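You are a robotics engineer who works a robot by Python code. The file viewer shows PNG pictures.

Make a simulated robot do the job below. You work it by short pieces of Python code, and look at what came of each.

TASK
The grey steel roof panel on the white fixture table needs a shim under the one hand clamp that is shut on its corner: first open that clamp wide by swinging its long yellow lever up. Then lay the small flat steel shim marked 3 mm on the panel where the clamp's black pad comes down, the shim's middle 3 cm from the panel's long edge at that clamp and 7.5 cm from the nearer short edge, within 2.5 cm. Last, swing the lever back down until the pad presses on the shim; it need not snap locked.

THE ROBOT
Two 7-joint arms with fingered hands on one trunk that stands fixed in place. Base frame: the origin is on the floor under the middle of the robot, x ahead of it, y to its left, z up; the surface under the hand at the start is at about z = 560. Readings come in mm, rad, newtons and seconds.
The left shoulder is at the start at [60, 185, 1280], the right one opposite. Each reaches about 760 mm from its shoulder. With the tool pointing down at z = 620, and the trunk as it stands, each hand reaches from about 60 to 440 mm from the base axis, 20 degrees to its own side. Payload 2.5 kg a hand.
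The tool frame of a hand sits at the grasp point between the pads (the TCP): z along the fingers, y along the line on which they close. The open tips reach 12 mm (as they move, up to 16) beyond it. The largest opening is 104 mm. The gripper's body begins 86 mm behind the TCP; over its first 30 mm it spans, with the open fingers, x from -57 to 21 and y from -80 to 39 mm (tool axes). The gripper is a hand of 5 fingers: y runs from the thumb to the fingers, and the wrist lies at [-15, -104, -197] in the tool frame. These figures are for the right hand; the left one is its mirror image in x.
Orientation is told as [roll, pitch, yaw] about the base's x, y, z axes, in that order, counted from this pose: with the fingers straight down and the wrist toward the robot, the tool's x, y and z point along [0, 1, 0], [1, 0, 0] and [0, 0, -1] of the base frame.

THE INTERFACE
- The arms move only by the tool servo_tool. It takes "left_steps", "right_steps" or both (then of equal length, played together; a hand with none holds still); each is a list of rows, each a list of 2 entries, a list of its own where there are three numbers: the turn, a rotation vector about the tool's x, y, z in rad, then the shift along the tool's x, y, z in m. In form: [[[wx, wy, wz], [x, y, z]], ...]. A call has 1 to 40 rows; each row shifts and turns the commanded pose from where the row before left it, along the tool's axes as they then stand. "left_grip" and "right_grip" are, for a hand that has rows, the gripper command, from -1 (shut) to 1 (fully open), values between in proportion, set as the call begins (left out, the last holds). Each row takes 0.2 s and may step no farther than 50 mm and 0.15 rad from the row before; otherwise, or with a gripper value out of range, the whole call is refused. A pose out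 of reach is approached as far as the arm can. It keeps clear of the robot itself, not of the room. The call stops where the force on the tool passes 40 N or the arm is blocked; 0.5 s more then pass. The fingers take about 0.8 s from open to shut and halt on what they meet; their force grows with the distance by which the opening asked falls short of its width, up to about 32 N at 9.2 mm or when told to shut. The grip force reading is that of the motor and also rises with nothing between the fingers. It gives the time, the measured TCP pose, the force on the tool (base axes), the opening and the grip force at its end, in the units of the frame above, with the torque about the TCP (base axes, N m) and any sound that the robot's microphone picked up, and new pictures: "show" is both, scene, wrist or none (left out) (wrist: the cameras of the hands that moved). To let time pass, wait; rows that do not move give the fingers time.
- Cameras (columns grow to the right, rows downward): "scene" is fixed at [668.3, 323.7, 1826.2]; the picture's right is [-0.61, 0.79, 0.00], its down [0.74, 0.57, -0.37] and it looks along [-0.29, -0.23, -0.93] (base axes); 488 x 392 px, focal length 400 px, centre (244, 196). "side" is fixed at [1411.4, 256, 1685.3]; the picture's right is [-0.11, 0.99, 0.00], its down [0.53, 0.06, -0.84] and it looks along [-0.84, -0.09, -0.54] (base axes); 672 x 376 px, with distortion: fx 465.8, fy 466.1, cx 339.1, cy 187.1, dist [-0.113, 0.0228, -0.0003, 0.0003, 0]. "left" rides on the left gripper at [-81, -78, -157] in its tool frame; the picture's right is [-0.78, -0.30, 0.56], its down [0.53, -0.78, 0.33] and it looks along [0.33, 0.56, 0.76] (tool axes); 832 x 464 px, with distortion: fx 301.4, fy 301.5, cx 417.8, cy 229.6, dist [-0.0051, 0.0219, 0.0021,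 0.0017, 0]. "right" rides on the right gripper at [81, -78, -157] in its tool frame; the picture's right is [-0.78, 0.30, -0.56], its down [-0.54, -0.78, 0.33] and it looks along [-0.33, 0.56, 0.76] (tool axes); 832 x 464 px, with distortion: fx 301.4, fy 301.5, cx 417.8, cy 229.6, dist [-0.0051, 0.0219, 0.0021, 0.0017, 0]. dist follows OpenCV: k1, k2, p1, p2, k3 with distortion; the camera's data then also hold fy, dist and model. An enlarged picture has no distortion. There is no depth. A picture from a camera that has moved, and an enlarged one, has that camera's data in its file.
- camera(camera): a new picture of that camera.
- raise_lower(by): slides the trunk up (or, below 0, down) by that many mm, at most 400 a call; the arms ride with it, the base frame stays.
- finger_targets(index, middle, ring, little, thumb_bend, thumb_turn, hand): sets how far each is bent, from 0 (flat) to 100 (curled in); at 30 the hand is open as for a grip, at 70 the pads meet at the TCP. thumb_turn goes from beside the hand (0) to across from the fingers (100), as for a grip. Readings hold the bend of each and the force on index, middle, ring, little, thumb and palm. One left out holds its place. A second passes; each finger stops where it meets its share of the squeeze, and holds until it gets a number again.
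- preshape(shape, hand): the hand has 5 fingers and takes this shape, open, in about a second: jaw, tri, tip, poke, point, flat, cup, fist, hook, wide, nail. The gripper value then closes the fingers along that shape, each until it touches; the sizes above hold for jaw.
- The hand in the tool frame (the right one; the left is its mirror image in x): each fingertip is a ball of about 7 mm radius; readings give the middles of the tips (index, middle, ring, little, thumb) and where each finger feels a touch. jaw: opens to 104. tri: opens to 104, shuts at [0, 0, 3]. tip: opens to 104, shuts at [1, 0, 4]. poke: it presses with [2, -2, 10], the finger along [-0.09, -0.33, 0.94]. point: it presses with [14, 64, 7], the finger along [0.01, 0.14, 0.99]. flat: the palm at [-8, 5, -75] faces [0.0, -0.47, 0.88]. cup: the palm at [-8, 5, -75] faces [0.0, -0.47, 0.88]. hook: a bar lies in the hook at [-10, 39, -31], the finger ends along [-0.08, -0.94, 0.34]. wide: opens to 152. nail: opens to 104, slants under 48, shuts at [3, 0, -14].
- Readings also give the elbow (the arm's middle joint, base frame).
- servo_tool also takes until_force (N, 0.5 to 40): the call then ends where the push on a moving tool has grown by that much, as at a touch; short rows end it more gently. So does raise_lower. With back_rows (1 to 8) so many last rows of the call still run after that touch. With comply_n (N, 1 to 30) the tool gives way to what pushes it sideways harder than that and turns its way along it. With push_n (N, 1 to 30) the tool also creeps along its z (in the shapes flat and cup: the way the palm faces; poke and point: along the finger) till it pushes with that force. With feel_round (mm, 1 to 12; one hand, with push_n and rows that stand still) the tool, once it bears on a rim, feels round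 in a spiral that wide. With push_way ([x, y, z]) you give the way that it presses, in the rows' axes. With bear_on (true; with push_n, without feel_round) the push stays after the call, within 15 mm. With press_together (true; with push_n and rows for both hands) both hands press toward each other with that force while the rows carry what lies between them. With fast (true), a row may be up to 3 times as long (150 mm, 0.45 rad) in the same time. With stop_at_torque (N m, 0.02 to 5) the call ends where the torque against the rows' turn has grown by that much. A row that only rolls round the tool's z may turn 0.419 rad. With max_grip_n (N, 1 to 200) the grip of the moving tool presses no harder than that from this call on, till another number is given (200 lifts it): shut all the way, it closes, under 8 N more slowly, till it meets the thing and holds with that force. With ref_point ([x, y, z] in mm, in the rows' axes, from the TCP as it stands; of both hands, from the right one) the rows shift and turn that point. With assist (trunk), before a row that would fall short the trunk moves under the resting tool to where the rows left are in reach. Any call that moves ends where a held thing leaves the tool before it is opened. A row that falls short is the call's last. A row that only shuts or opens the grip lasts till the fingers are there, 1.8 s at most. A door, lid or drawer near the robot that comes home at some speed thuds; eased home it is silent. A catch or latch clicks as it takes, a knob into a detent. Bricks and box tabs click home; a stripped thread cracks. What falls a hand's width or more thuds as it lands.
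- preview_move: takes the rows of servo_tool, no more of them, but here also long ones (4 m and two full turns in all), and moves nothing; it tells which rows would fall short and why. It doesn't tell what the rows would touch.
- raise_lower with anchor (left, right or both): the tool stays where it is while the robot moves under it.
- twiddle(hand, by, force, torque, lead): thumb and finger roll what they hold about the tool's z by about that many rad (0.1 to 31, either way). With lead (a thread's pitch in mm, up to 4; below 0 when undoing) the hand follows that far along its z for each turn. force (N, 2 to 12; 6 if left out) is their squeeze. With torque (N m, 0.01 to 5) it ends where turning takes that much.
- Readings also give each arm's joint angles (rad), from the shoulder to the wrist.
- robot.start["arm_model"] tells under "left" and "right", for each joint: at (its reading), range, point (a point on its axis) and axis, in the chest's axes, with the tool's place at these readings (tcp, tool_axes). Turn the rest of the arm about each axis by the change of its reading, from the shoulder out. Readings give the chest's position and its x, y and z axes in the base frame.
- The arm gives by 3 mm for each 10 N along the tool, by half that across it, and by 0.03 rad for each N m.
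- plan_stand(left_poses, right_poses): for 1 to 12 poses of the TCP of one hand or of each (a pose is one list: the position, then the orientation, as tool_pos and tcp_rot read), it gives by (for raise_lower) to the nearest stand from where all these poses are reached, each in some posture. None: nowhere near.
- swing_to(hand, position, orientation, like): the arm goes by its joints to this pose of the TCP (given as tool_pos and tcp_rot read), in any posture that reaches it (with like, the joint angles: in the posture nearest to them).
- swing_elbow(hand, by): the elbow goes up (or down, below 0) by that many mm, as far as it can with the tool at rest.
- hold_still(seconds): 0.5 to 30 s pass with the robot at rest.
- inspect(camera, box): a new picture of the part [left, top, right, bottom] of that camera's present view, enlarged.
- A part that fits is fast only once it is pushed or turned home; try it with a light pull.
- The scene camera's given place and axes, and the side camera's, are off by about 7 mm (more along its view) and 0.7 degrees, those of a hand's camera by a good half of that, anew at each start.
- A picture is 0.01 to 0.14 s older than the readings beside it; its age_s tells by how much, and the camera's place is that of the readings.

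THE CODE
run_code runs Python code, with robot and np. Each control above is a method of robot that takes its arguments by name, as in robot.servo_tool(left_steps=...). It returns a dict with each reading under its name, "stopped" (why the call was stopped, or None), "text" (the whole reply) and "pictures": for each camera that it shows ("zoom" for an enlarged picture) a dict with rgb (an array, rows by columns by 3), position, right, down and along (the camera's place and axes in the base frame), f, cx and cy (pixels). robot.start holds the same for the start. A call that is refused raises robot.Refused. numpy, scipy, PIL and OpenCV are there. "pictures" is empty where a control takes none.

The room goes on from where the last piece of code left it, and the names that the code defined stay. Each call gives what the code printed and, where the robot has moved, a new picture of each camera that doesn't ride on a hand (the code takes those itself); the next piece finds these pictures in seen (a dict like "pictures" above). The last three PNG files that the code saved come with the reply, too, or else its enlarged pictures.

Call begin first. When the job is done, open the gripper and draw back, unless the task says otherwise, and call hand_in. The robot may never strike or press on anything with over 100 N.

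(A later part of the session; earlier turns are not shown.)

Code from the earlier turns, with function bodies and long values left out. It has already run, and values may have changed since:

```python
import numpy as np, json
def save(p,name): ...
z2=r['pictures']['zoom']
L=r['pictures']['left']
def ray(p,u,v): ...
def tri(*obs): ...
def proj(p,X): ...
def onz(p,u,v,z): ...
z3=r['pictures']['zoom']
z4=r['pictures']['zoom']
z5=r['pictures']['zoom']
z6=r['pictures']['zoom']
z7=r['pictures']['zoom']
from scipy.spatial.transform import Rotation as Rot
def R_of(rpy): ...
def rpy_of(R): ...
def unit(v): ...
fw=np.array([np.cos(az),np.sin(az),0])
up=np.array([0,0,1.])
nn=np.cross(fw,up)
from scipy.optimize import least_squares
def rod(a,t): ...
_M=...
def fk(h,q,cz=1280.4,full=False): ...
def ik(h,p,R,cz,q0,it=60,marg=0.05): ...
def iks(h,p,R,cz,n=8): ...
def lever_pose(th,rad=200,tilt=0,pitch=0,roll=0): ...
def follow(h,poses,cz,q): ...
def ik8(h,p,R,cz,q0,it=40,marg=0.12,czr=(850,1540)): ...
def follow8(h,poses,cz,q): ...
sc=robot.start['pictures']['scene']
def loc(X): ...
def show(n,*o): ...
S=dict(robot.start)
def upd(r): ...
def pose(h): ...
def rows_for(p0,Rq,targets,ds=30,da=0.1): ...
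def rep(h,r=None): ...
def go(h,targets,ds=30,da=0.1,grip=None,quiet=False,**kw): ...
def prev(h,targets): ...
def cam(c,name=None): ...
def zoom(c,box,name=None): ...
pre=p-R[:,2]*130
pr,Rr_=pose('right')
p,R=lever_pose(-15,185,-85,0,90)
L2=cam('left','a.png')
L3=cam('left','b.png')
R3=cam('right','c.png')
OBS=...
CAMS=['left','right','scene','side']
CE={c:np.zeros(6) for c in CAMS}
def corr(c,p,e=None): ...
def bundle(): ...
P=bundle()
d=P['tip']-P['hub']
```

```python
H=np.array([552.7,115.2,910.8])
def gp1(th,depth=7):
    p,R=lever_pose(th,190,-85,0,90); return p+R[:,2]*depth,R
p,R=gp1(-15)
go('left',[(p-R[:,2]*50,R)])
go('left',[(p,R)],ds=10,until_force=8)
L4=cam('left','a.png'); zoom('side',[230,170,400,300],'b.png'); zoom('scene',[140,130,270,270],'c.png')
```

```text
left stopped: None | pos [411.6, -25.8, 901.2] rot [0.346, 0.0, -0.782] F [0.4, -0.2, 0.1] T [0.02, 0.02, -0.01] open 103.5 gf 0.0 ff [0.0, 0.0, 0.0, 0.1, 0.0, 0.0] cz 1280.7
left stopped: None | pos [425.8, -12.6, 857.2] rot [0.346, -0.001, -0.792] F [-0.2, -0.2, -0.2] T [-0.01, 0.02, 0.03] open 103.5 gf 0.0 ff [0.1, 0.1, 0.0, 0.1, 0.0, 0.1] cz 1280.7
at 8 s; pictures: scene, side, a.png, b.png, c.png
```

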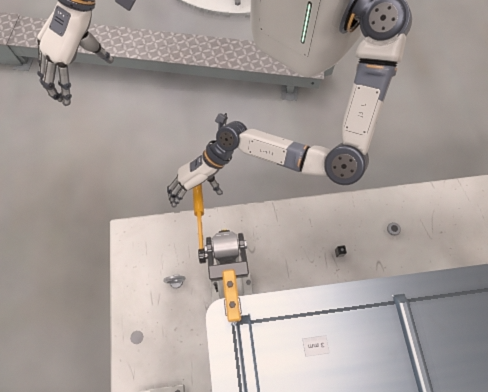

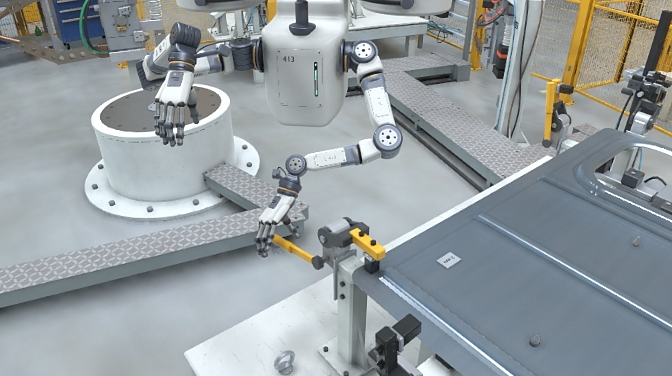

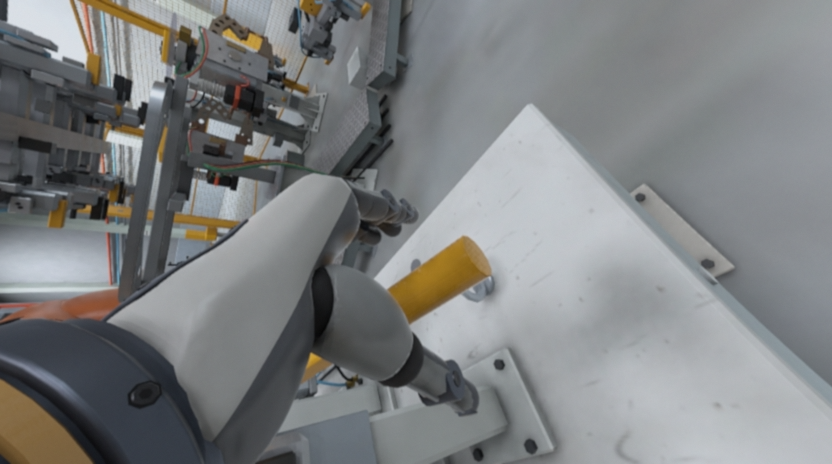

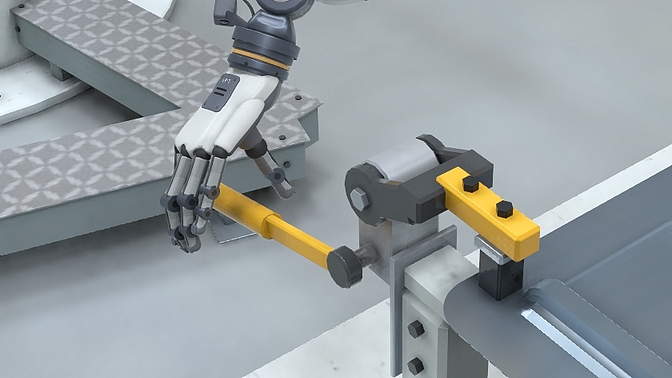

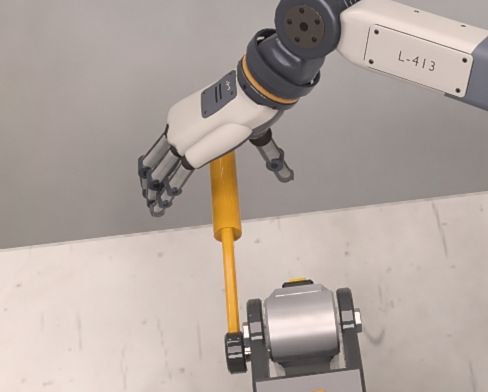

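```python
X,r=tri((corr('left',L4),477,256),(corr('left',L2),687,223),(corr('left',L3),549,297),(corr('scene',z6),152,37),(corr('side',z4),116,118))
pp,RR=pose('left'); print(X,r,RR.T@(X-pp)); print(proj(corr('left',L4),H+230*(-fw*np.cos(np.radians(15))-up*np.sin(np.radians(15)))))
Z=[[0,0,0],[0,0,0]]
r=upd(robot.servo_tool(left_steps=[Z]*6,left_grip=-1)); print(r['text'])
cam('left','a.png'); zoom('side',[230,170,400,300],'b.png')
```

```text
[393.1 -42.9 850.7] [1.7, 1.8, 1.7, 1.5, 1.5] [-44.12  -1.41  -9.  ]
[470.8 254.1]
t: 13.1
left_tool_pos: [425.7, -12.7, 855.4]
left_tcp_rot: [0.353, 0.003, -0.801]
left_wrist_force: [0.3, 2.3, -1.4]
left_mean force: [0.43, -0.07, -0.12]
left_torque: [0.13, -0.06, -0.33]
left_opening: 9.9
left_finger_force: 32.6
left_shape: jaw
left_bend: [69.0, 67.0, 65.0, 68.0, 62.0, 100.0]
left_finger forces: [15.9, 7.4, 5.1, 6.7, 32.6, 0.0]
left_fingertips: [[-6.1, 8.1, 4.2], [10.7, 10.9, 3.5], [28.0, 13.4, -0.8], [43.4, 12.2, -12.8], [-1.0, -16.2, 2.1]]
left_touch: [[-5.9, 9.2, -1.6], [10.8, 6.7, 1.0], [27.5, 9.0, -0.8], [43.1, 9.3, -10.8], [-0.7, -13.7, -3.6]]
left_joint angles: [0.796, 0.389, -1.532, 1.691, 0.148, -1.07, 0.66]
left_elbow: [242.6, 266.6, 1103.3]
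right_tool_pos: [460.0, -209.7, 1213.2]
right_tcp_rot: [0.001, 0.0, 0.001]
right_wrist_force: [-0.1, 0.7, -0.9]
right_mean force: [0.02, 0.03, -0.12]
right_torque: [-0.03, 0.05, 0.01]
right_opening: 103.7
right_finger_force: 0.1
right_shape: jaw
right_bend: [30.0, 30.0, 30.0, 30.0, 30.0, 97.0]
right_finger forces: [0.0, 0.0, 0.0, 0.0, 0.0, 0.1]
right_fingertips: [[6.1, 57.8, 2.9], [-11.9, 59.1, 3.7], [-27.5, 59.3, 0.1], [-42.6, 56.6, -19.3], [-0.5, -59.1, 1.9]]
right_joint angles: [1.424, 0.976, -0.876, 1.976, -1.953, 1.726, -2.323]
right_elbow: [223.0, -401.1, 1268.0]
left joints allow a turn about the tool's z of: [2.094, -1.396]
trunk travel left (down, up): [-675.0, 265.0]
chest position: [1.1, 0.1, 1280.6]
chest axes: [[1.0, 0.0, -0.0005], [0.0, 1.0, -0.0001], [0.0005, 0.0001, 1.0]]
at 13 s; pictures: scene, side, a.png, b.png
```

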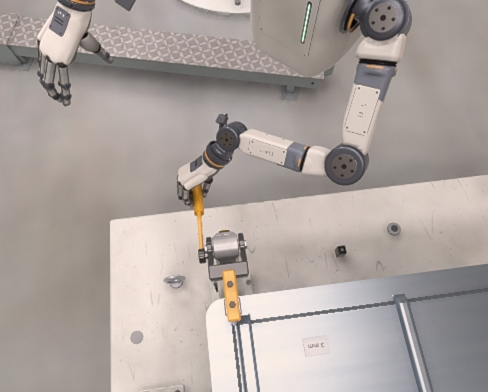

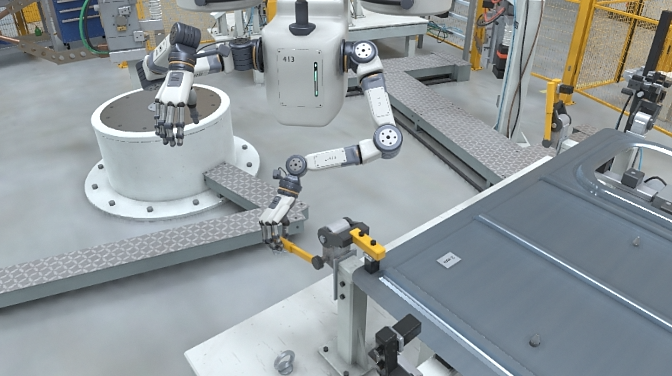

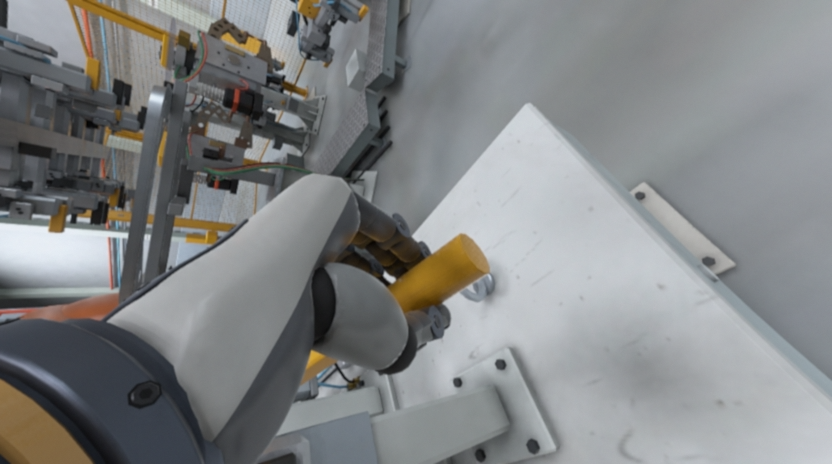

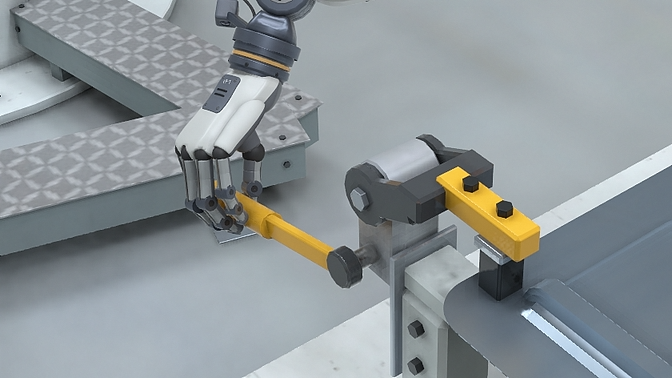

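```python
def arc(h,fn,t0,t1,step=2.0,**kw):
    n=max(1,int(np.ceil(abs(t1-t0)/step-1e-6)))
    rows=rows_for(*fn(t0),[fn(t) for t in np.linspace(t0,t1,n+1)[1:]],45,0.14)
    r=upd(robot.servo_tool(**{h+'_steps':rows},**kw))
    p,R=pose(h);l=loc(p);th=np.degrees(np.arctan2(l[2],-l[0]));t=np.radians(th)
    e=-fw*np.cos(t)+up*np.sin(t); tg=fw*np.sin(t)+up*np.cos(t);F=np.array(S[h+'_wrist_force'])
    print('cmd',t1,'tcp ang %.1f rad %.1f nn %.1f'%(th,np.hypot(l[0],l[2]),l[1]),'F tg %.1f e %.1f nn %.1f'%(F@tg,F@e,F@nn),'T',S[h+'_torque'],'open',S[h+'_opening'],S[h+'_finger forces'],r['stopped'],[(k,v) for k,v in r.items() if 'sound' in k or 'heard' in k])
    return r
th=-15
for t in (-13,-11,-9,-6,-3):
    r=arc('left',gp1,th,t,1.0); th=t
    if r['stopped'] or np.linalg.norm(S['left_wrist_force'])>30: print(r['text']);break
zoom('side',[230,170,400,300],'b.png')
```

```text
cmd -13 tcp ang -14.9 rad 188.7 nn 1.1 F tg -5.4 e -0.5 nn -2.5 T [0.15, -0.06, -0.35] open 9.7 [15.7, 7.1, 5.0, 6.3, 32.7, 0.1] None []
cmd -11 tcp ang -13.2 rad 188.9 nn 1.3 F tg -6.2 e -0.9 nn -1.8 T [0.08, -0.02, -0.34] open 9.6 [15.8, 7.1, 5.1, 6.2, 32.8, 0.1] None []
cmd -9 tcp ang -10.9 rad 188.5 nn 0.1 F tg -5.2 e -0.1 nn -3.0 T [0.12, -0.05, -0.29] open 9.6 [15.7, 7.0, 5.0, 6.1, 32.7, 0.0] None []
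cmd -6 tcp ang -8.1 rad 189.8 nn 1.2 F tg -5.6 e -1.0 nn -3.5 T [0.05, -0.06, -0.31] open 9.9 [15.7, 7.0, 5.1, 6.6, 32.7, 0.0] None []
cmd -3 tcp ang -5.1 rad 188.4 nn 2.2 F tg -6.3 e -1.0 nn -2.7 T [0.03, -0.05, -0.31] open 9.9 [15.3, 6.8, 5.3, 6.1, 32.7, 0.0] None []
at 18 s; pictures: scene, side, b.png
```

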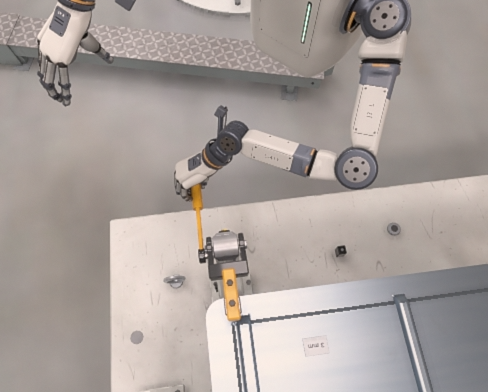

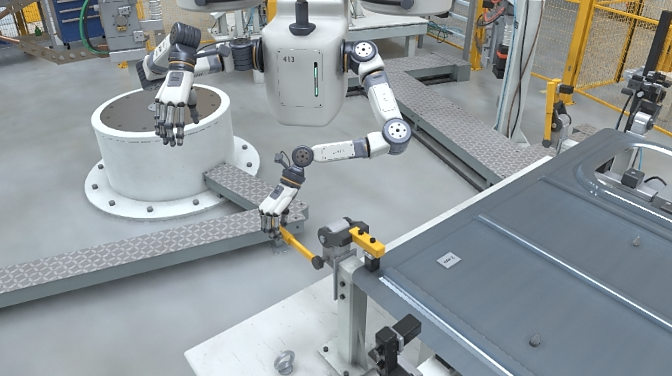

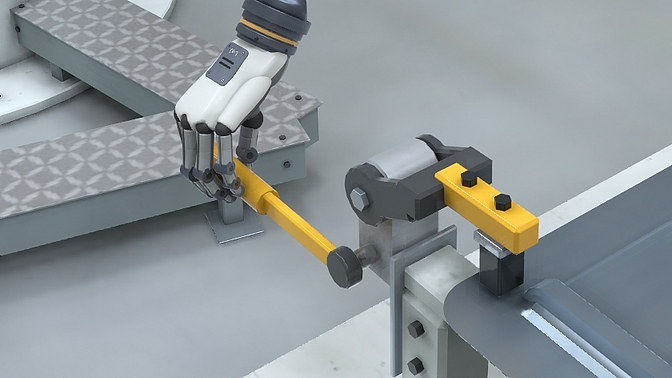

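```python
for t in (5,15,25,35):
    r=arc('left',gp1,th,t,2.0); th=t
    if r['stopped'] or np.linalg.norm(S['left_wrist_force'])>20: print(r['text']);break
zoom('side',[230,130,430,300],'b.png'); cam('left','a.png')
```

```text
cmd 5 tcp ang 3.0 rad 188.3 nn 0.9 F tg -6.4 e -2.6 nn -2.3 T [0.0, -0.08, -0.3] open 10.0 [15.3, 6.5, 6.2, 6.0, 32.8, 0.1] None []
cmd 15 tcp ang 12.6 rad 189.6 nn 1.3 F tg -6.7 e -4.8 nn -3.0 T [-0.05, -0.08, -0.26] open 9.6 [15.0, 6.6, 6.4, 5.1, 32.5, 0.0] None []
cmd 25 tcp ang 22.7 rad 190.9 nn 1.6 F tg -7.5 e -6.2 nn -2.7 T [-0.08, -0.14, -0.2] open 9.5 [15.1, 6.6, 6.1, 5.4, 32.2, 0.0] None []
cmd 35 tcp ang 33.1 rad 189.8 nn 1.5 F tg -7.5 e -8.2 nn -1.3 T [-0.12, -0.09, -0.19] open 9.1 [15.0, 6.5, 6.5, 4.7, 31.2, 0.0] None []
at 23 s; pictures: scene, side, b.png, a.png
```

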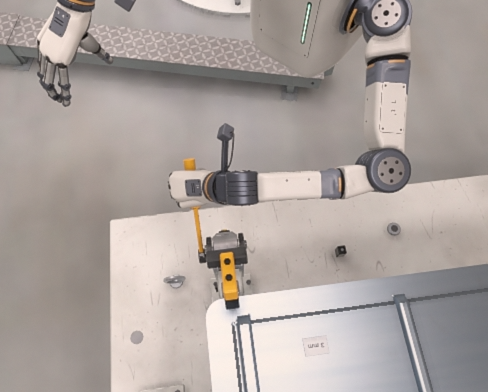

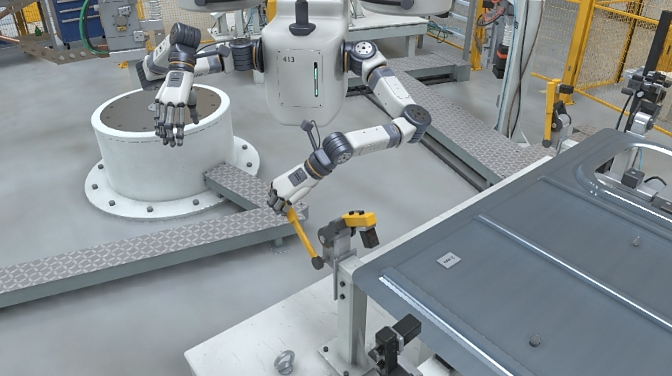

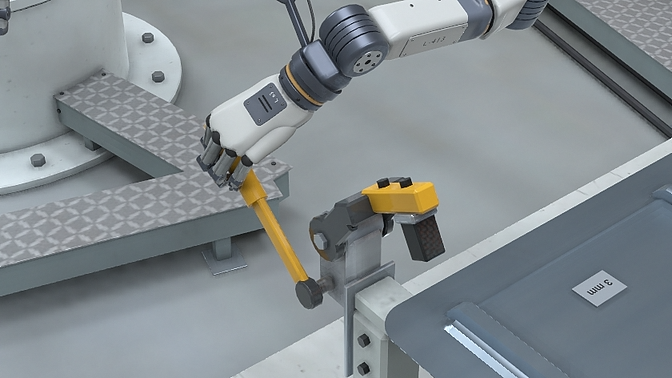

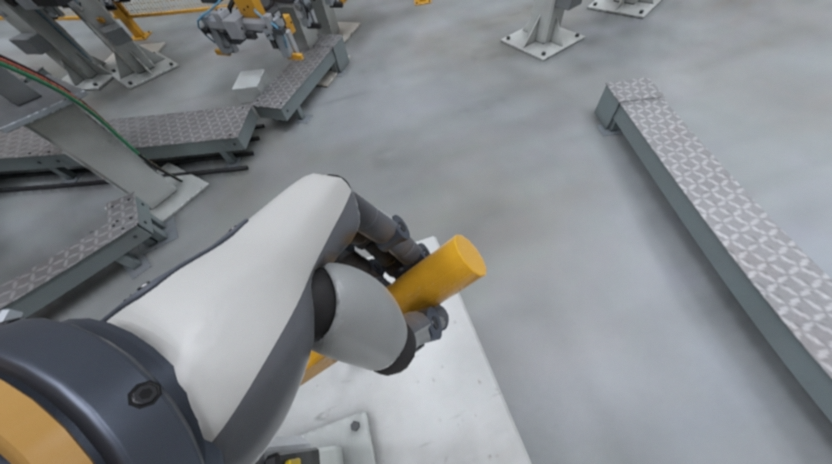

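```python
for t in (42,41,40,39):
    r=arc('left',gp1,th,t,2.0); th=t
r=upd(robot.hold_still(seconds=1.0)); print(r['left_mean force'] if 'left_mean force' in r else r['text'])
```

```text
cmd 42 tcp ang 40.5 rad 191.6 nn 1.9 F tg -6.2 e -5.7 nn -4.7 T [-0.13, -0.25, -0.27] open 9.1 [11.5, 5.8, 6.1, 6.8, 28.6, 0.1] None []
cmd 41 tcp ang 39.7 rad 192.2 nn -0.1 F tg -3.9 e -7.0 nn -3.5 T [-0.25, -0.28, -0.3] open 9.1 [12.9, 2.8, 4.3, 7.2, 27.8, 0.0] None []
cmd 40 tcp ang 38.5 rad 193.1 nn 0.9 F tg -3.3 e -5.3 nn -4.5 T [-0.28, -0.2, -0.27] open 10.2 [13.0, 1.2, 4.2, 6.7, 27.9, 0.1] None []
cmd 39 tcp ang 38.4 rad 193.0 nn 2.0 F tg -0.9 e -3.5 nn -7.7 T [-0.28, -0.24, -0.24] open 9.2 [10.1, 0.2, 3.6, 7.8, 27.5, 0.1] None []
[-3.69, 6.95, -3.62]
at 27 s; pictures: scene, side
```

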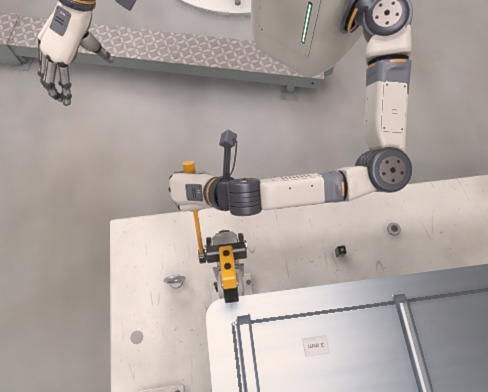

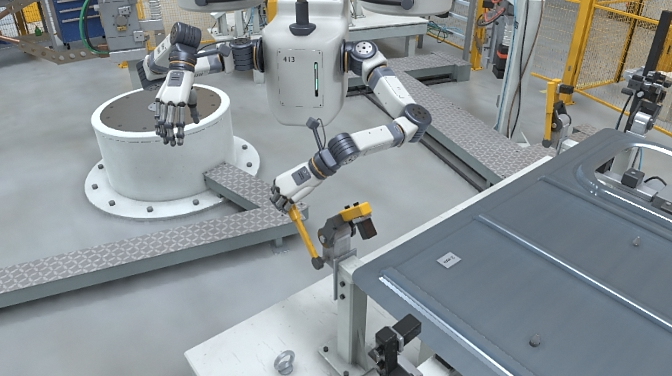

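```python
for t in (38,37):
    r=arc('left',gp1,th,t,2.0); th=t
    tt=np.radians(th); tg=fw*np.sin(tt)+up*np.cos(tt)
    if np.array(S['left_wrist_force'])@tg>0.5: break
a=zoom('side',[230,130,430,300])
if np.array(S['left_wrist_force'])@tg>0:
    r=upd(robot.servo_tool(left_steps=[Z]*5,left_grip=0.3)); rep('left')
    upd(robot.hold_still(seconds=1.5))
zoom('side',[230,130,430,300],'b.png'); L5=cam('left','a.png')
```

```text
cmd 38 tcp ang 37.3 rad 193.0 nn 0.4 F tg 1.4 e -3.9 nn -8.2 T [-0.27, -0.22, -0.18] open 9.4 [10.3, 1.1, 3.3, 7.6, 28.4, 0.0] None []
left stopped: None | pos [442.6, 7.2, 1028.8] rot [-0.579, -0.003, -0.791] F [-0.1, -0.1, -0.2] T [-0.01, 0.01, 0.02] open 69.4 gf 0.0 ff [0.0, 0.1, 0.0, 0.0, 0.1, 0.0] cz 1280.2
at 34 s; pictures: scene, side, b.png, a.png
```

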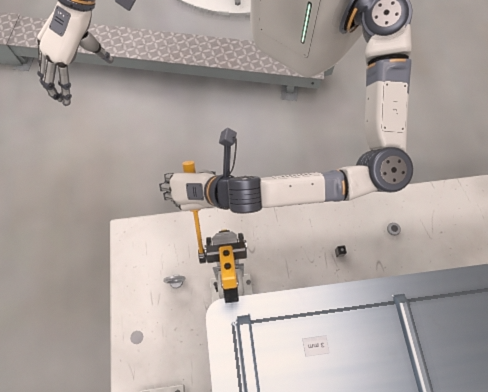

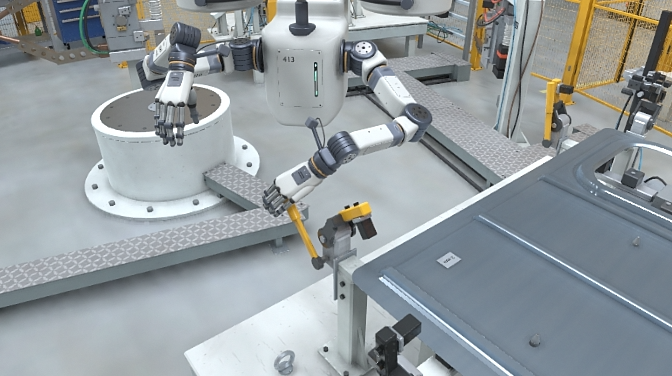

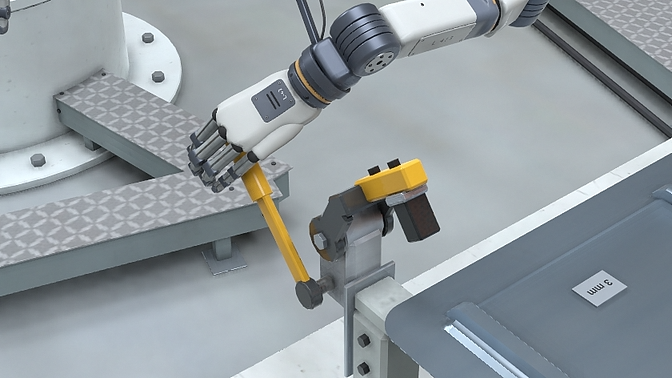

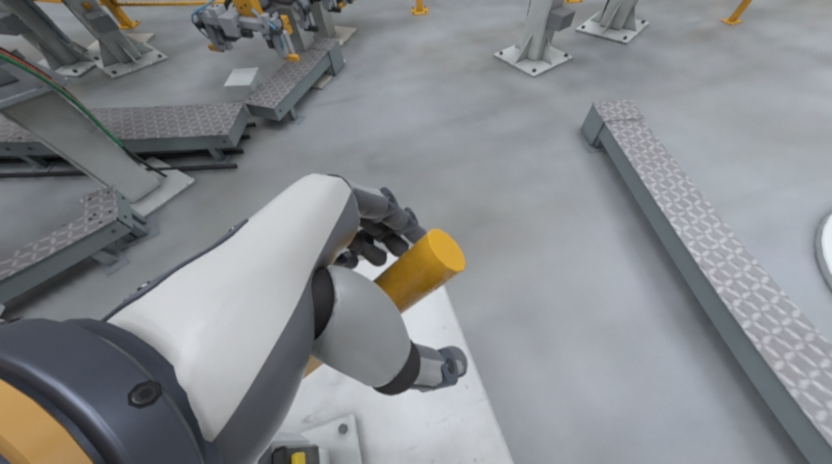

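```python
p,R=pose('left'); tt=np.radians(41); e=-fw*np.cos(tt)+up*np.sin(tt)
p1=p-R[:,2]*40+e*30; p2=p1+np.array([-20,40,90.])
go('left',[(p1,R),(p2,R)],grip=0.6)
go('left',[(np.array([420,330,1240.]),R_of([0,0,0]))],grip=1)
L6=cam('left','a.png'); s6=zoom('side',[230,130,430,300],'b.png'); c6=zoom('scene',[140,130,290,330],'c.png')
ths=list(range(40,96,10))
def margin(h,q): 
    r=_M[h]['rng'];return np.minimum(q-r[:,0],r[:,1]-q).min()
for roll in (0,20,-20):
 for tilt in (-20,0,20):
  for pitch in (-20,-10,0):
    poses=[lever_pose(t,200,tilt,pitch,roll) for t in ths];res=[]
    for cz in (1180,1280,1380):
        q,e=ik('right',*poses[0],cz,S['right_joint angles'])
        Q=follow('right',poses,cz,q) if e<3e-3 else []
        res.append((ths[len(Q)-1],round(min(margin('right',q) for q in Q),2)) if Q else None)
    print(roll,tilt,pitch,res)
```

```text
left stopped: None | pos [424.1, 42.5, 1167.0] rot [-0.576, -0.002, -0.789] F [0.3, -0.7, -0.2] T [-0.01, 0.04, -0.03] open 85.0 gf 0.0 ff [0.0, 0.0, 0.0, 0.0, 0.0, 0.1] cz 1279.3
left stopped: None | pos [419.5, 330.0, 1240.4] rot [0.003, -0.005, 0.003] F [-0.9, 0.2, 0.4] T [0.03, 0.0, -0.01] open 103.7 gf 0.1 ff [0.1, 0.0, 0.0, 0.0, 0.1, 0.0] cz 1279.3
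0 -20 -20 [None, None, None]
0 -20 -10 [None, None, None]
0 -20 0 [None, None, None]
0 0 -20 [(90, np.float64(0.07)), None, None]
0 0 -10 [(90, np.float64(0.06)), (90, np.float64(0.05)), None]
0 0 0 [(80, np.float64(0.05)), (90, np.float64(0.05)), (90, np.float64(0.05))]
0 20 -20 [(70, np.float64(0.05)), (90, np.float64(0.05)), (90, np.float64(0.06))]
0 20 -10 [(60, np.float64(0.31)), (80, np.float64(0.05)), (80, np.float64(0.05))]
0 20 0 [(80, np.float64(0.05)), (70, np.float64(0.09)), (80, np.float64(0.05))]
20 -20 -20 [None, None, None]
20 -20 -10 [None, None, None]
20 -20 0 [None, None, None]
20 0 -20 [None, None, None]
20 0 -10 [None, None, None]
20 0 0 [(40, np.float64(0.05)), (40, np.float64(0.05)), (40, np.float64(0.05))]
20 20 -20 [(90, np.float64(0.07)), (90, np.float64(0.05)), (90, np.float64(0.06))]
20 20 -10 [(90, np.float64(0.08)), (90, np.float64(0.07)), (90, np.float64(0.06))]
20 20 0 [(90, np.float64(0.05)), (90, np.float64(0.09)), (90, np.float64(0.06))]
-20 -20 -20 [None, None, None]
-20 -20 -10 [None, None, None]
-20 -20 0 [None, None, None]
-20 0 -20 [(90, np.float64(0.05)), (90, np.float64(0.05)), None]
-20 0 -10 [(70, np.float64(0.06)), (80, np.float64(0.05)), None]
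-20 0 0 [(60, np.float64(0.05)), (60, np.float64(0.05)), None]
-20 20 -20 [(90, np.float64(0.05)), (90, np.float64(0.14)), (90, np.float64(0.05))]
-20 20 -10 [(80, np.float64(0.05)), (80, np.float64(0.05)), (80, np.float64(0.16))]
-20 20 0 [(70, np.float64(0.05)), (70, np.float64(0.05)), (70, np.float64(0.06))]
at 38 s; pictures: scene, side, a.png, b.png, c.png
```

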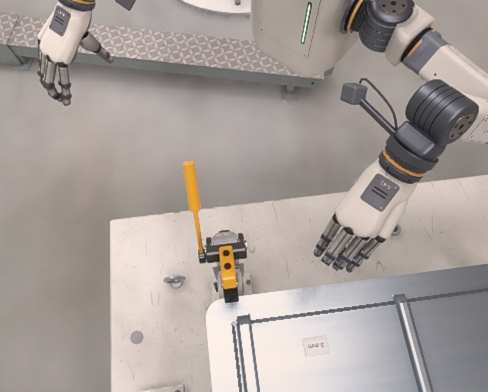

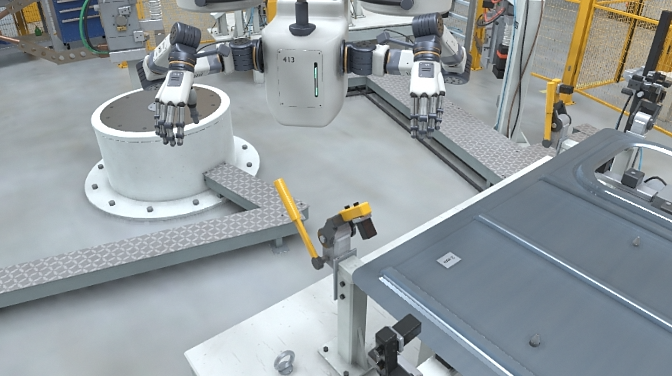

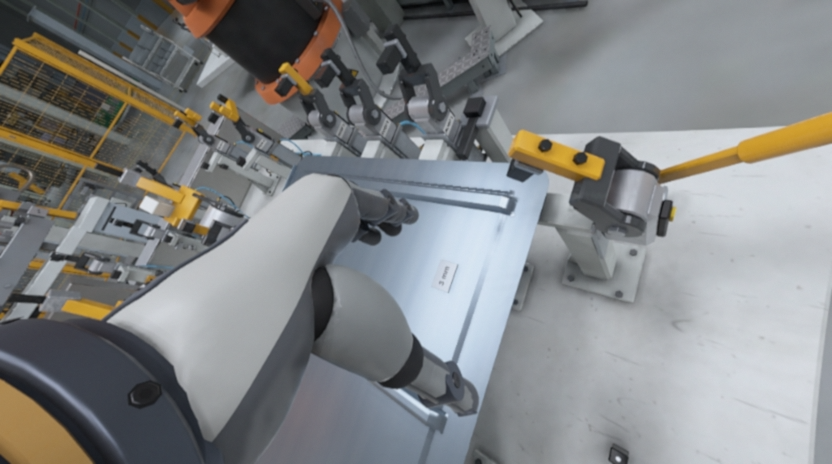

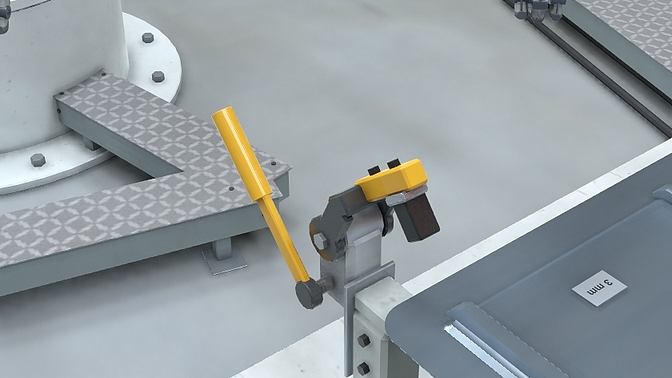

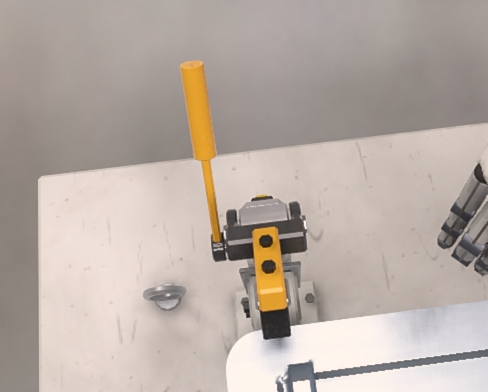

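```python
def C(c,p): return corr(c,p)
X,r=tri((C('side',s6),222,111),(C('scene',c6),191,66)); l=loc(X); print(X,r,l,np.degrees(np.arctan2(l[2],-l[0])),np.hypot(l[0],l[2]))
X,r=tri((C('side',s6),261,192),(C('scene',c6),204,155),(C('left',L6),743,152)); l=loc(X); print(X,r,l,np.degrees(np.arctan2(l[2],-l[0])),np.hypot(l[0],l[2]))
for prm in [(0,-10,0),(15,-15,0),(20,-10,20),(10,-10,0),(0,-20,0),(20,-20,0)]:
    print(prm)
    prev('right',[lever_pose(41,290,*prm)]+[lever_pose(t,200,*prm) for t in (41,50,60,70,80,90)])
```

```text
[ 439.     1.2 1071.2] [0.2, 0.2] [-161.     0.2  160.4] 44.893038494797636 227.26451548801015
[492.5  55.1 998.7] [2.7, 0.5, 2.9] [-85.1  -0.1  87.9] 45.927249575768016 122.34549440007997
(0, -10, 0)
14 every row is in reach
right fingertips at the last pose, as now bent (base frame): [[591.0, 160.0, 1118.0], [604.0, 149.0, 1117.0], [615.0, 137.0, 1121.0], [622.0, 122.0, 1140.0], [513.0, 74.0, 1099.0]]
(15, -15, 0)
15 every row is in reach
right fingertips at the last pose, as now bent (base frame): [[592.0, 157.0, 1124.0], [605.0, 146.0, 1119.0], [616.0, 133.0, 1118.0], [625.0, 115.0, 1132.0], [511.0, 78.0, 1094.0]]
(20, -10, 20)
14 every row is in reach
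right fingertips at the last pose, as now bent (base frame): [[605.0, 142.0, 1119.0], [613.0, 129.0, 1113.0], [619.0, 113.0, 1111.0], [623.0, 92.0, 1123.0], [500.0, 94.0, 1099.0]]
(10, -10, 0)
14 every row is in reach
right fingertips at the last pose, as now bent (base frame): [[591.0, 159.0, 1119.0], [604.0, 148.0, 1115.0], [616.0, 136.0, 1116.0], [625.0, 119.0, 1132.0], [512.0, 76.0, 1099.0]]
(0, -20, 0)
15 every row is in reach
right fingertips at the last pose, as now bent (base frame): [[589.0, 158.0, 1128.0], [602.0, 147.0, 1127.0], [613.0, 134.0, 1131.0], [618.0, 118.0, 1148.0], [515.0, 76.0, 1089.0]]
(20, -20, 0)
15 every row is in reach
right fingertips at the last pose, as now bent (base frame): [[593.0, 154.0, 1129.0], [606.0, 144.0, 1122.0], [617.0, 131.0, 1120.0], [625.0, 111.0, 1131.0], [510.0, 82.0, 1090.0]]
at 38 s; pictures: scene, side
```

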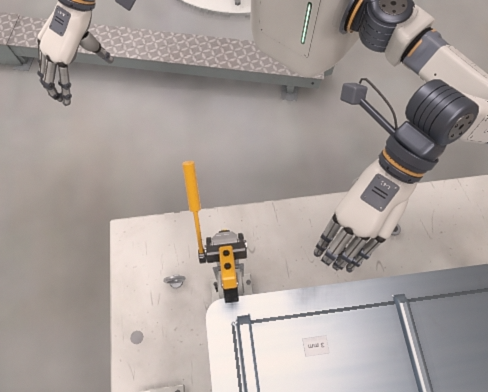

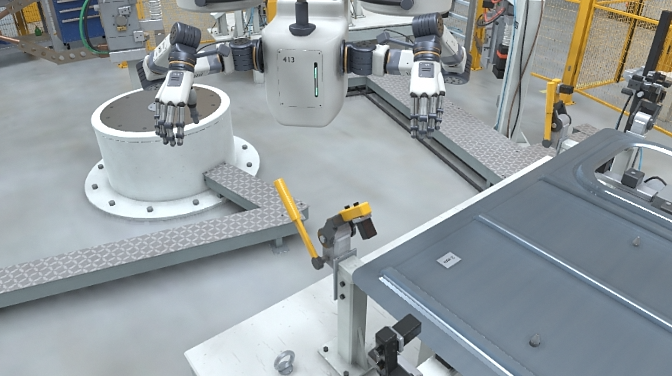

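```python
def gp2(th,rad=204):
    p,R=lever_pose(th,rad,12,-8,0); return p+R[:,0]*2.5,R
go('right',[gp2(45,300)],grip=0.6)
R7=cam('right','a.png')
go('right',[gp2(45,250)])
R8=cam('right','b.png')
tt=np.radians(45); e=-fw*np.cos(tt)+up*np.sin(tt)
print(proj(C('right',R7),H+229*e),proj(C('right',R8),H+229*e))
```

```text
right stopped: None | pos [402.0, -33.0, 1122.3] rot [0.242, -0.918, 0.739] F [-0.4, -0.5, 0.7] T [-0.03, -0.02, 0.01] open 83.2 gf 0.0 ff [0.0, 0.1, 0.0, 0.0, 0.0, 0.0] cz 1278.2
right stopped: None | pos [426.4, -9.4, 1088.1] rot [0.25, -0.926, 0.734] F [0.0, -0.6, 0.7] T [0.04, 0.02, -0.01] open 83.2 gf 0.1 ff [0.0, 0.0, 0.0, 0.0, 0.1, 0.0] cz 1278.2
[382.1 314.1] [405.2 292.3]
at 42 s; pictures: scene, side, a.png, b.png
```

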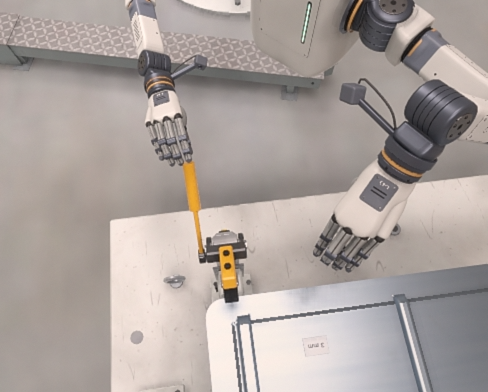

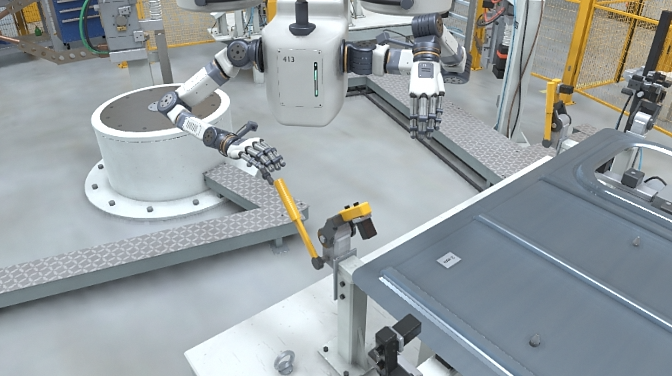

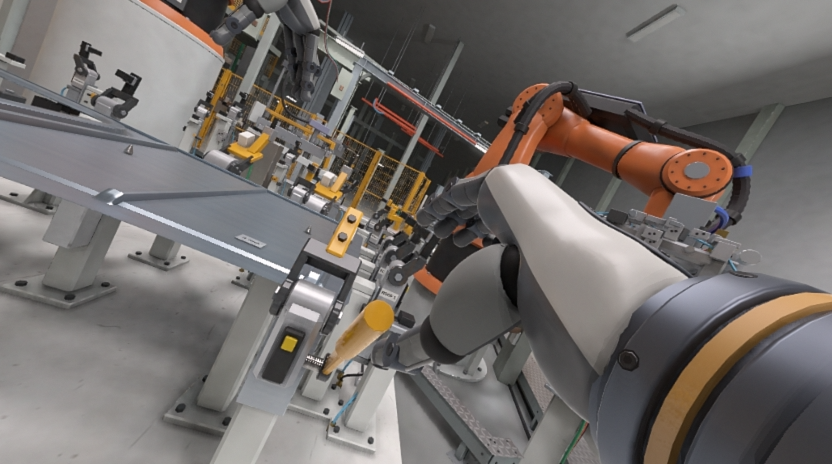

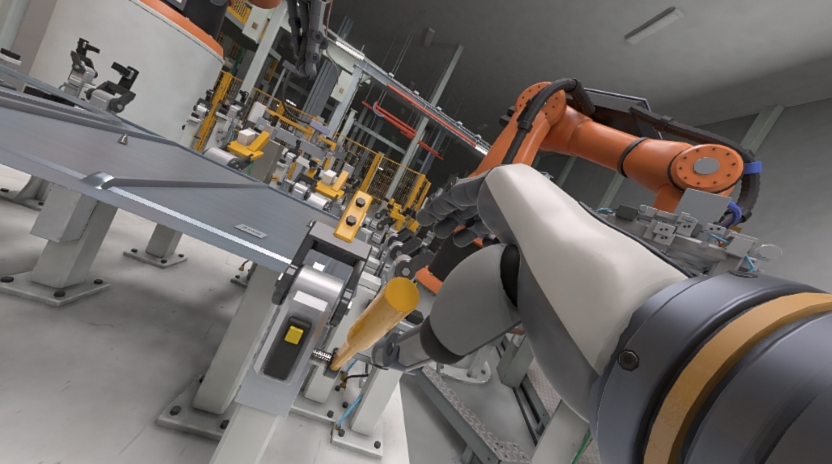

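```python
X,r=tri((C('side',s6),222,111),(C('scene',c6),191,66),(C('right',R7),378,316),(C('right',R8),402,294)); print(X,loc(X),r)
H1=H.copy()
H=H1+nn*(-1.0)+up*(-1.0)
go('right',[gp2(45)],ds=10,until_force=6)
r=upd(robot.servo_tool(right_steps=[Z]*7,right_grip=-1,max_grip_n=25)); rep('right'); print(S['right_fingertips'],S['right_touch'])
cam('right','a.png'); zoom('side',[230,130,430,300],'b.png')
```

```text
[ 437.8    1.6 1070.3] [-161.6   -0.9  159.5] [0.9, 1.1, 1.4, 0.6]
right stopped: None | pos [447.3, 15.0, 1054.2] rot [0.241, -0.917, 0.742] F [0.2, -0.3, -0.5] T [-0.03, 0.0, -0.01] open 83.2 gf 0.1 ff [0.0, 0.1, 0.1, 0.0, 0.0, 0.1] cz 1278.2
right stopped: None | pos [448.7, 17.2, 1054.2] rot [0.245, -0.919, 0.74] F [-3.1, -0.4, -0.6] T [-0.05, 0.01, -0.03] open 13.2 gf 24.8 ff [9.7, 10.0, 0.0, 0.0, 22.2, 0.0] cz 1278.2
[[9.5, 9.1, 4.2], [-10.8, 12.5, 4.5], [-27.0, 5.8, 0.5], [-43.7, 40.6, -11.4], [0.7, -20.3, 2.2]] [[5.7, 5.9, 3.2], [-10.0, 8.6, 4.2], None, None, [-1.0, -15.4, 3.0]]
at 48 s; pictures: scene, side, a.png, b.png
```

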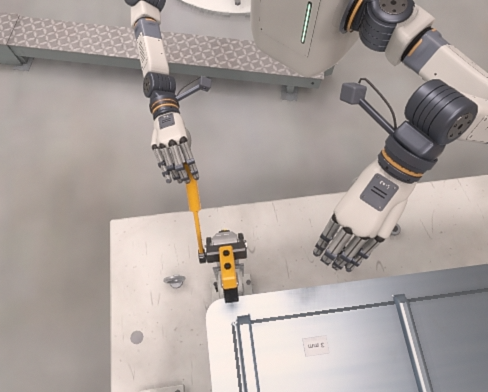

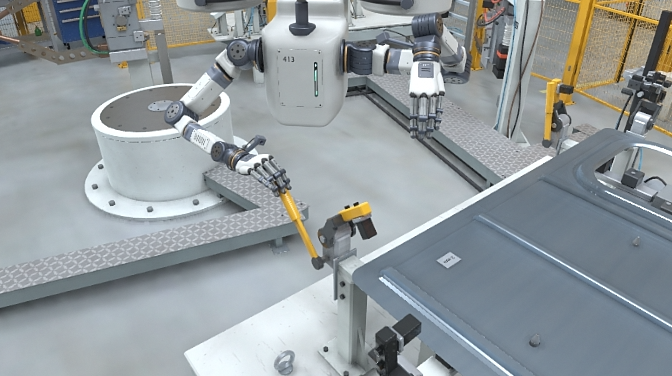

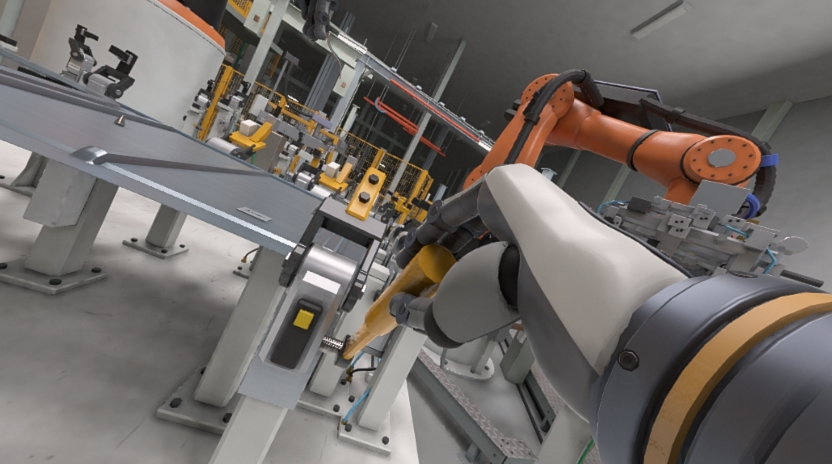

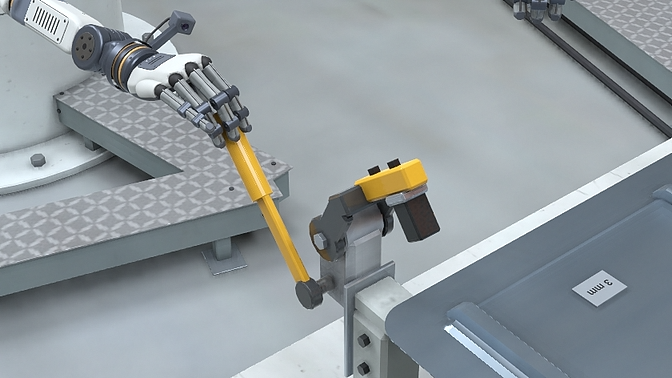

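```python
th=45
for t in (50,58,66,72,76):
    r=arc('right',gp2,th,t,1.5); th=t
    if r['stopped'] or np.linalg.norm(S['right_wrist_force'])>14: print(r['text']);break
cam('right','a.png'); zoom('side',[230,110,430,300],'b.png')
```

```text
cmd 50 tcp ang 49.6 rad 204.2 nn -3.8 F tg -6.3 e -0.2 nn -2.3 T [-0.03, -0.02, -0.02] open 13.2 [10.5, 10.1, 0.0, 0.0, 24.4, 0.1] None []
cmd 58 tcp ang 57.5 rad 203.9 nn -3.2 F tg -4.5 e -1.5 nn -2.0 T [-0.05, 0.03, -0.01] open 13.2 [10.3, 10.3, 0.0, 0.0, 23.8, 0.0] None []
cmd 66 tcp ang 65.6 rad 205.3 nn -14.1 F tg -2.2 e -1.7 nn -13.6 T [0.12, -0.19, -0.22] open 10.2 [0.1, 17.7, 1.1, 0.0, 10.1, 0.0] None []
cmd 72 tcp ang 72.0 rad 205.8 nn -14.3 F tg -3.8 e -1.9 nn -14.4 T [0.11, -0.24, -0.17] open 7.8 [0.0, 7.6, 4.9, 0.1, 29.9, 0.0] None []
t: 53.8
left_tool_pos: [420.0, 332.0, 1240.6]
left_tcp_rot: [0.003, -0.005, 0.001]
left_wrist_force: [-0.1, -0.5, 0.4]
left_torque: [0.0, 0.01, 0.01]
left_opening: 103.7
left_finger_force: 0.0
left_shape: jaw
left_bend: [30.0, 30.0, 30.0, 30.0, 33.0, 97.0]
left_finger forces: [0.1, 0.0, 0.0, 0.1, 0.0, 0.0]
left_fingertips: [[-6.2, 59.3, 2.8], [11.0, 59.3, 4.2], [28.4, 59.6, 0.1], [42.5, 56.6, -19.4], [-0.6, -59.0, 2.2]]
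left_joint angles: [1.475, 1.374, -0.843, 1.906, 1.44, -1.609, 0.476]
left_elbow: [128.0, 446.4, 1285.2]
right_tool_pos: [496.9, 81.0, 1105.5]
right_tcp_rot: [0.225, -0.456, 0.756]
right_wrist_force: [-12.3, 8.0, -3.0]
right_torque: [0.11, -0.24, -0.17]
right_opening: 7.8
right_finger_force: 24.8
right_shape: jaw
right_bend: [72.0, 70.0, 71.0, 45.0, 65.0, 99.0]
right_finger forces: [0.0, 7.6, 4.9, 0.1, 29.9, 0.0]
right_fingertips: [[3.4, 0.3, 1.1], [-9.6, 6.2, 3.7], [-27.8, 2.3, -0.7], [-43.0, 40.1, -12.2], [4.5, -10.1, 0.7]]
right_touch: [-, [-11.2, 2.8, 2.6], [-24.0, -0.8, 0.6], -, [1.8, -10.1, -4.2]]
right_joint angles: [1.241, 0.565, -1.337, 1.761, -2.154, 0.581, -2.56]
right_elbow: [288.4, -313.8, 1206.4]
right joints allow a turn about the tool's z of: [3.142, 0.0]
trunk travel left (down, up): [-675.0, 265.0]
chest position: [-1.3, 1.2, 1278.5]
chest axes: [[1.0, 0.0, 0.0015], [0.0, 1.0, -0.0012], [-0.0015, 0.0012, 1.0]]
at 54 s; pictures: scene, side, a.png, b.png
```

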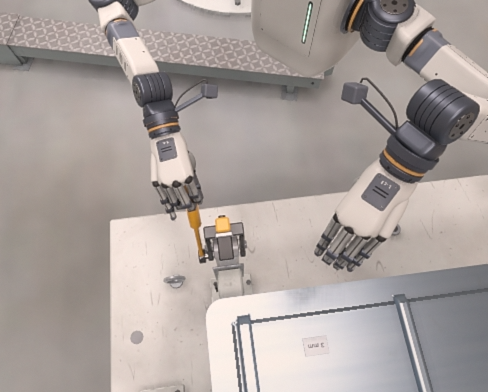

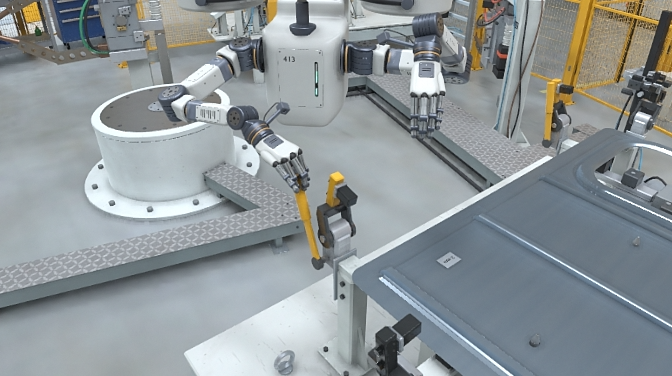

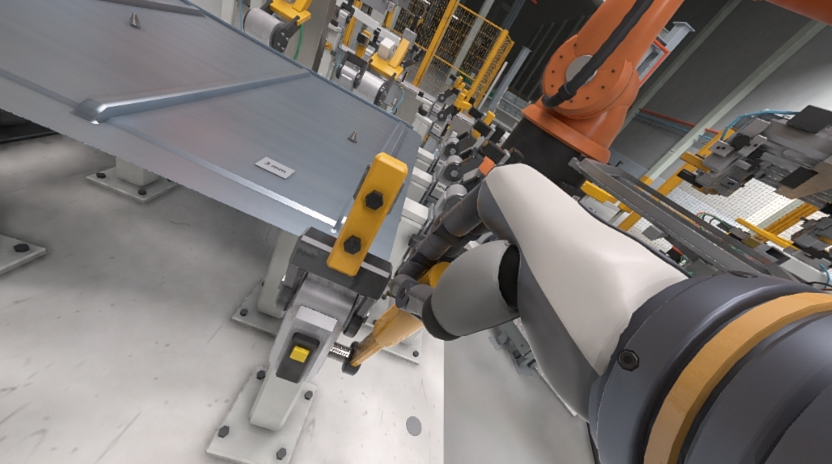

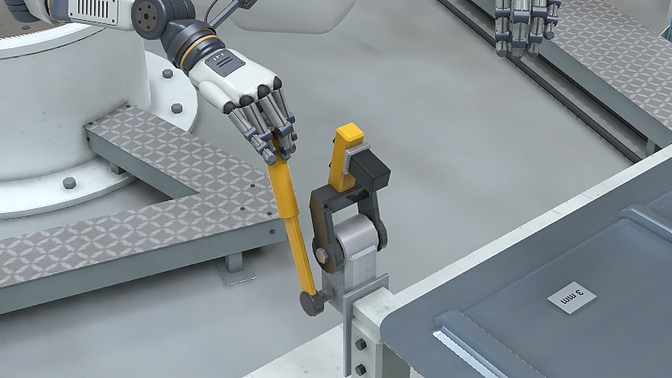

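```python
r=upd(robot.servo_tool(right_steps=[Z]*6,right_grip=0.5)); rep('right')
R9=cam('right','a.png')
go('right',[gp2(71,260)],ds=15,until_force=8)
R10=cam('right','a.png'); s10=zoom('side',[230,110,430,300],'b.png'); L10=cam('left','c.png')
```

```text
right stopped: None | pos [497.2, 82.7, 1104.8] rot [0.223, -0.473, 0.755] F [-0.6, -0.1, -0.1] T [-0.01, 0.03, 0.01] open 76.9 gf 0.0 ff [0.0, 0.0, 0.1, 0.1, 0.0, 0.1] cz 1279.0
right stopped: None | pos [498.5, 49.8, 1156.7] rot [0.22, -0.448, 0.749] F [0.6, -1.1, 0.3] T [0.0, 0.02, -0.01] open 76.9 gf 0.0 ff [0.0, 0.1, 0.0, 0.0, 0.0, 0.0] cz 1279.0
at 60 s; pictures: scene, side, a.png, b.png, c.png
```

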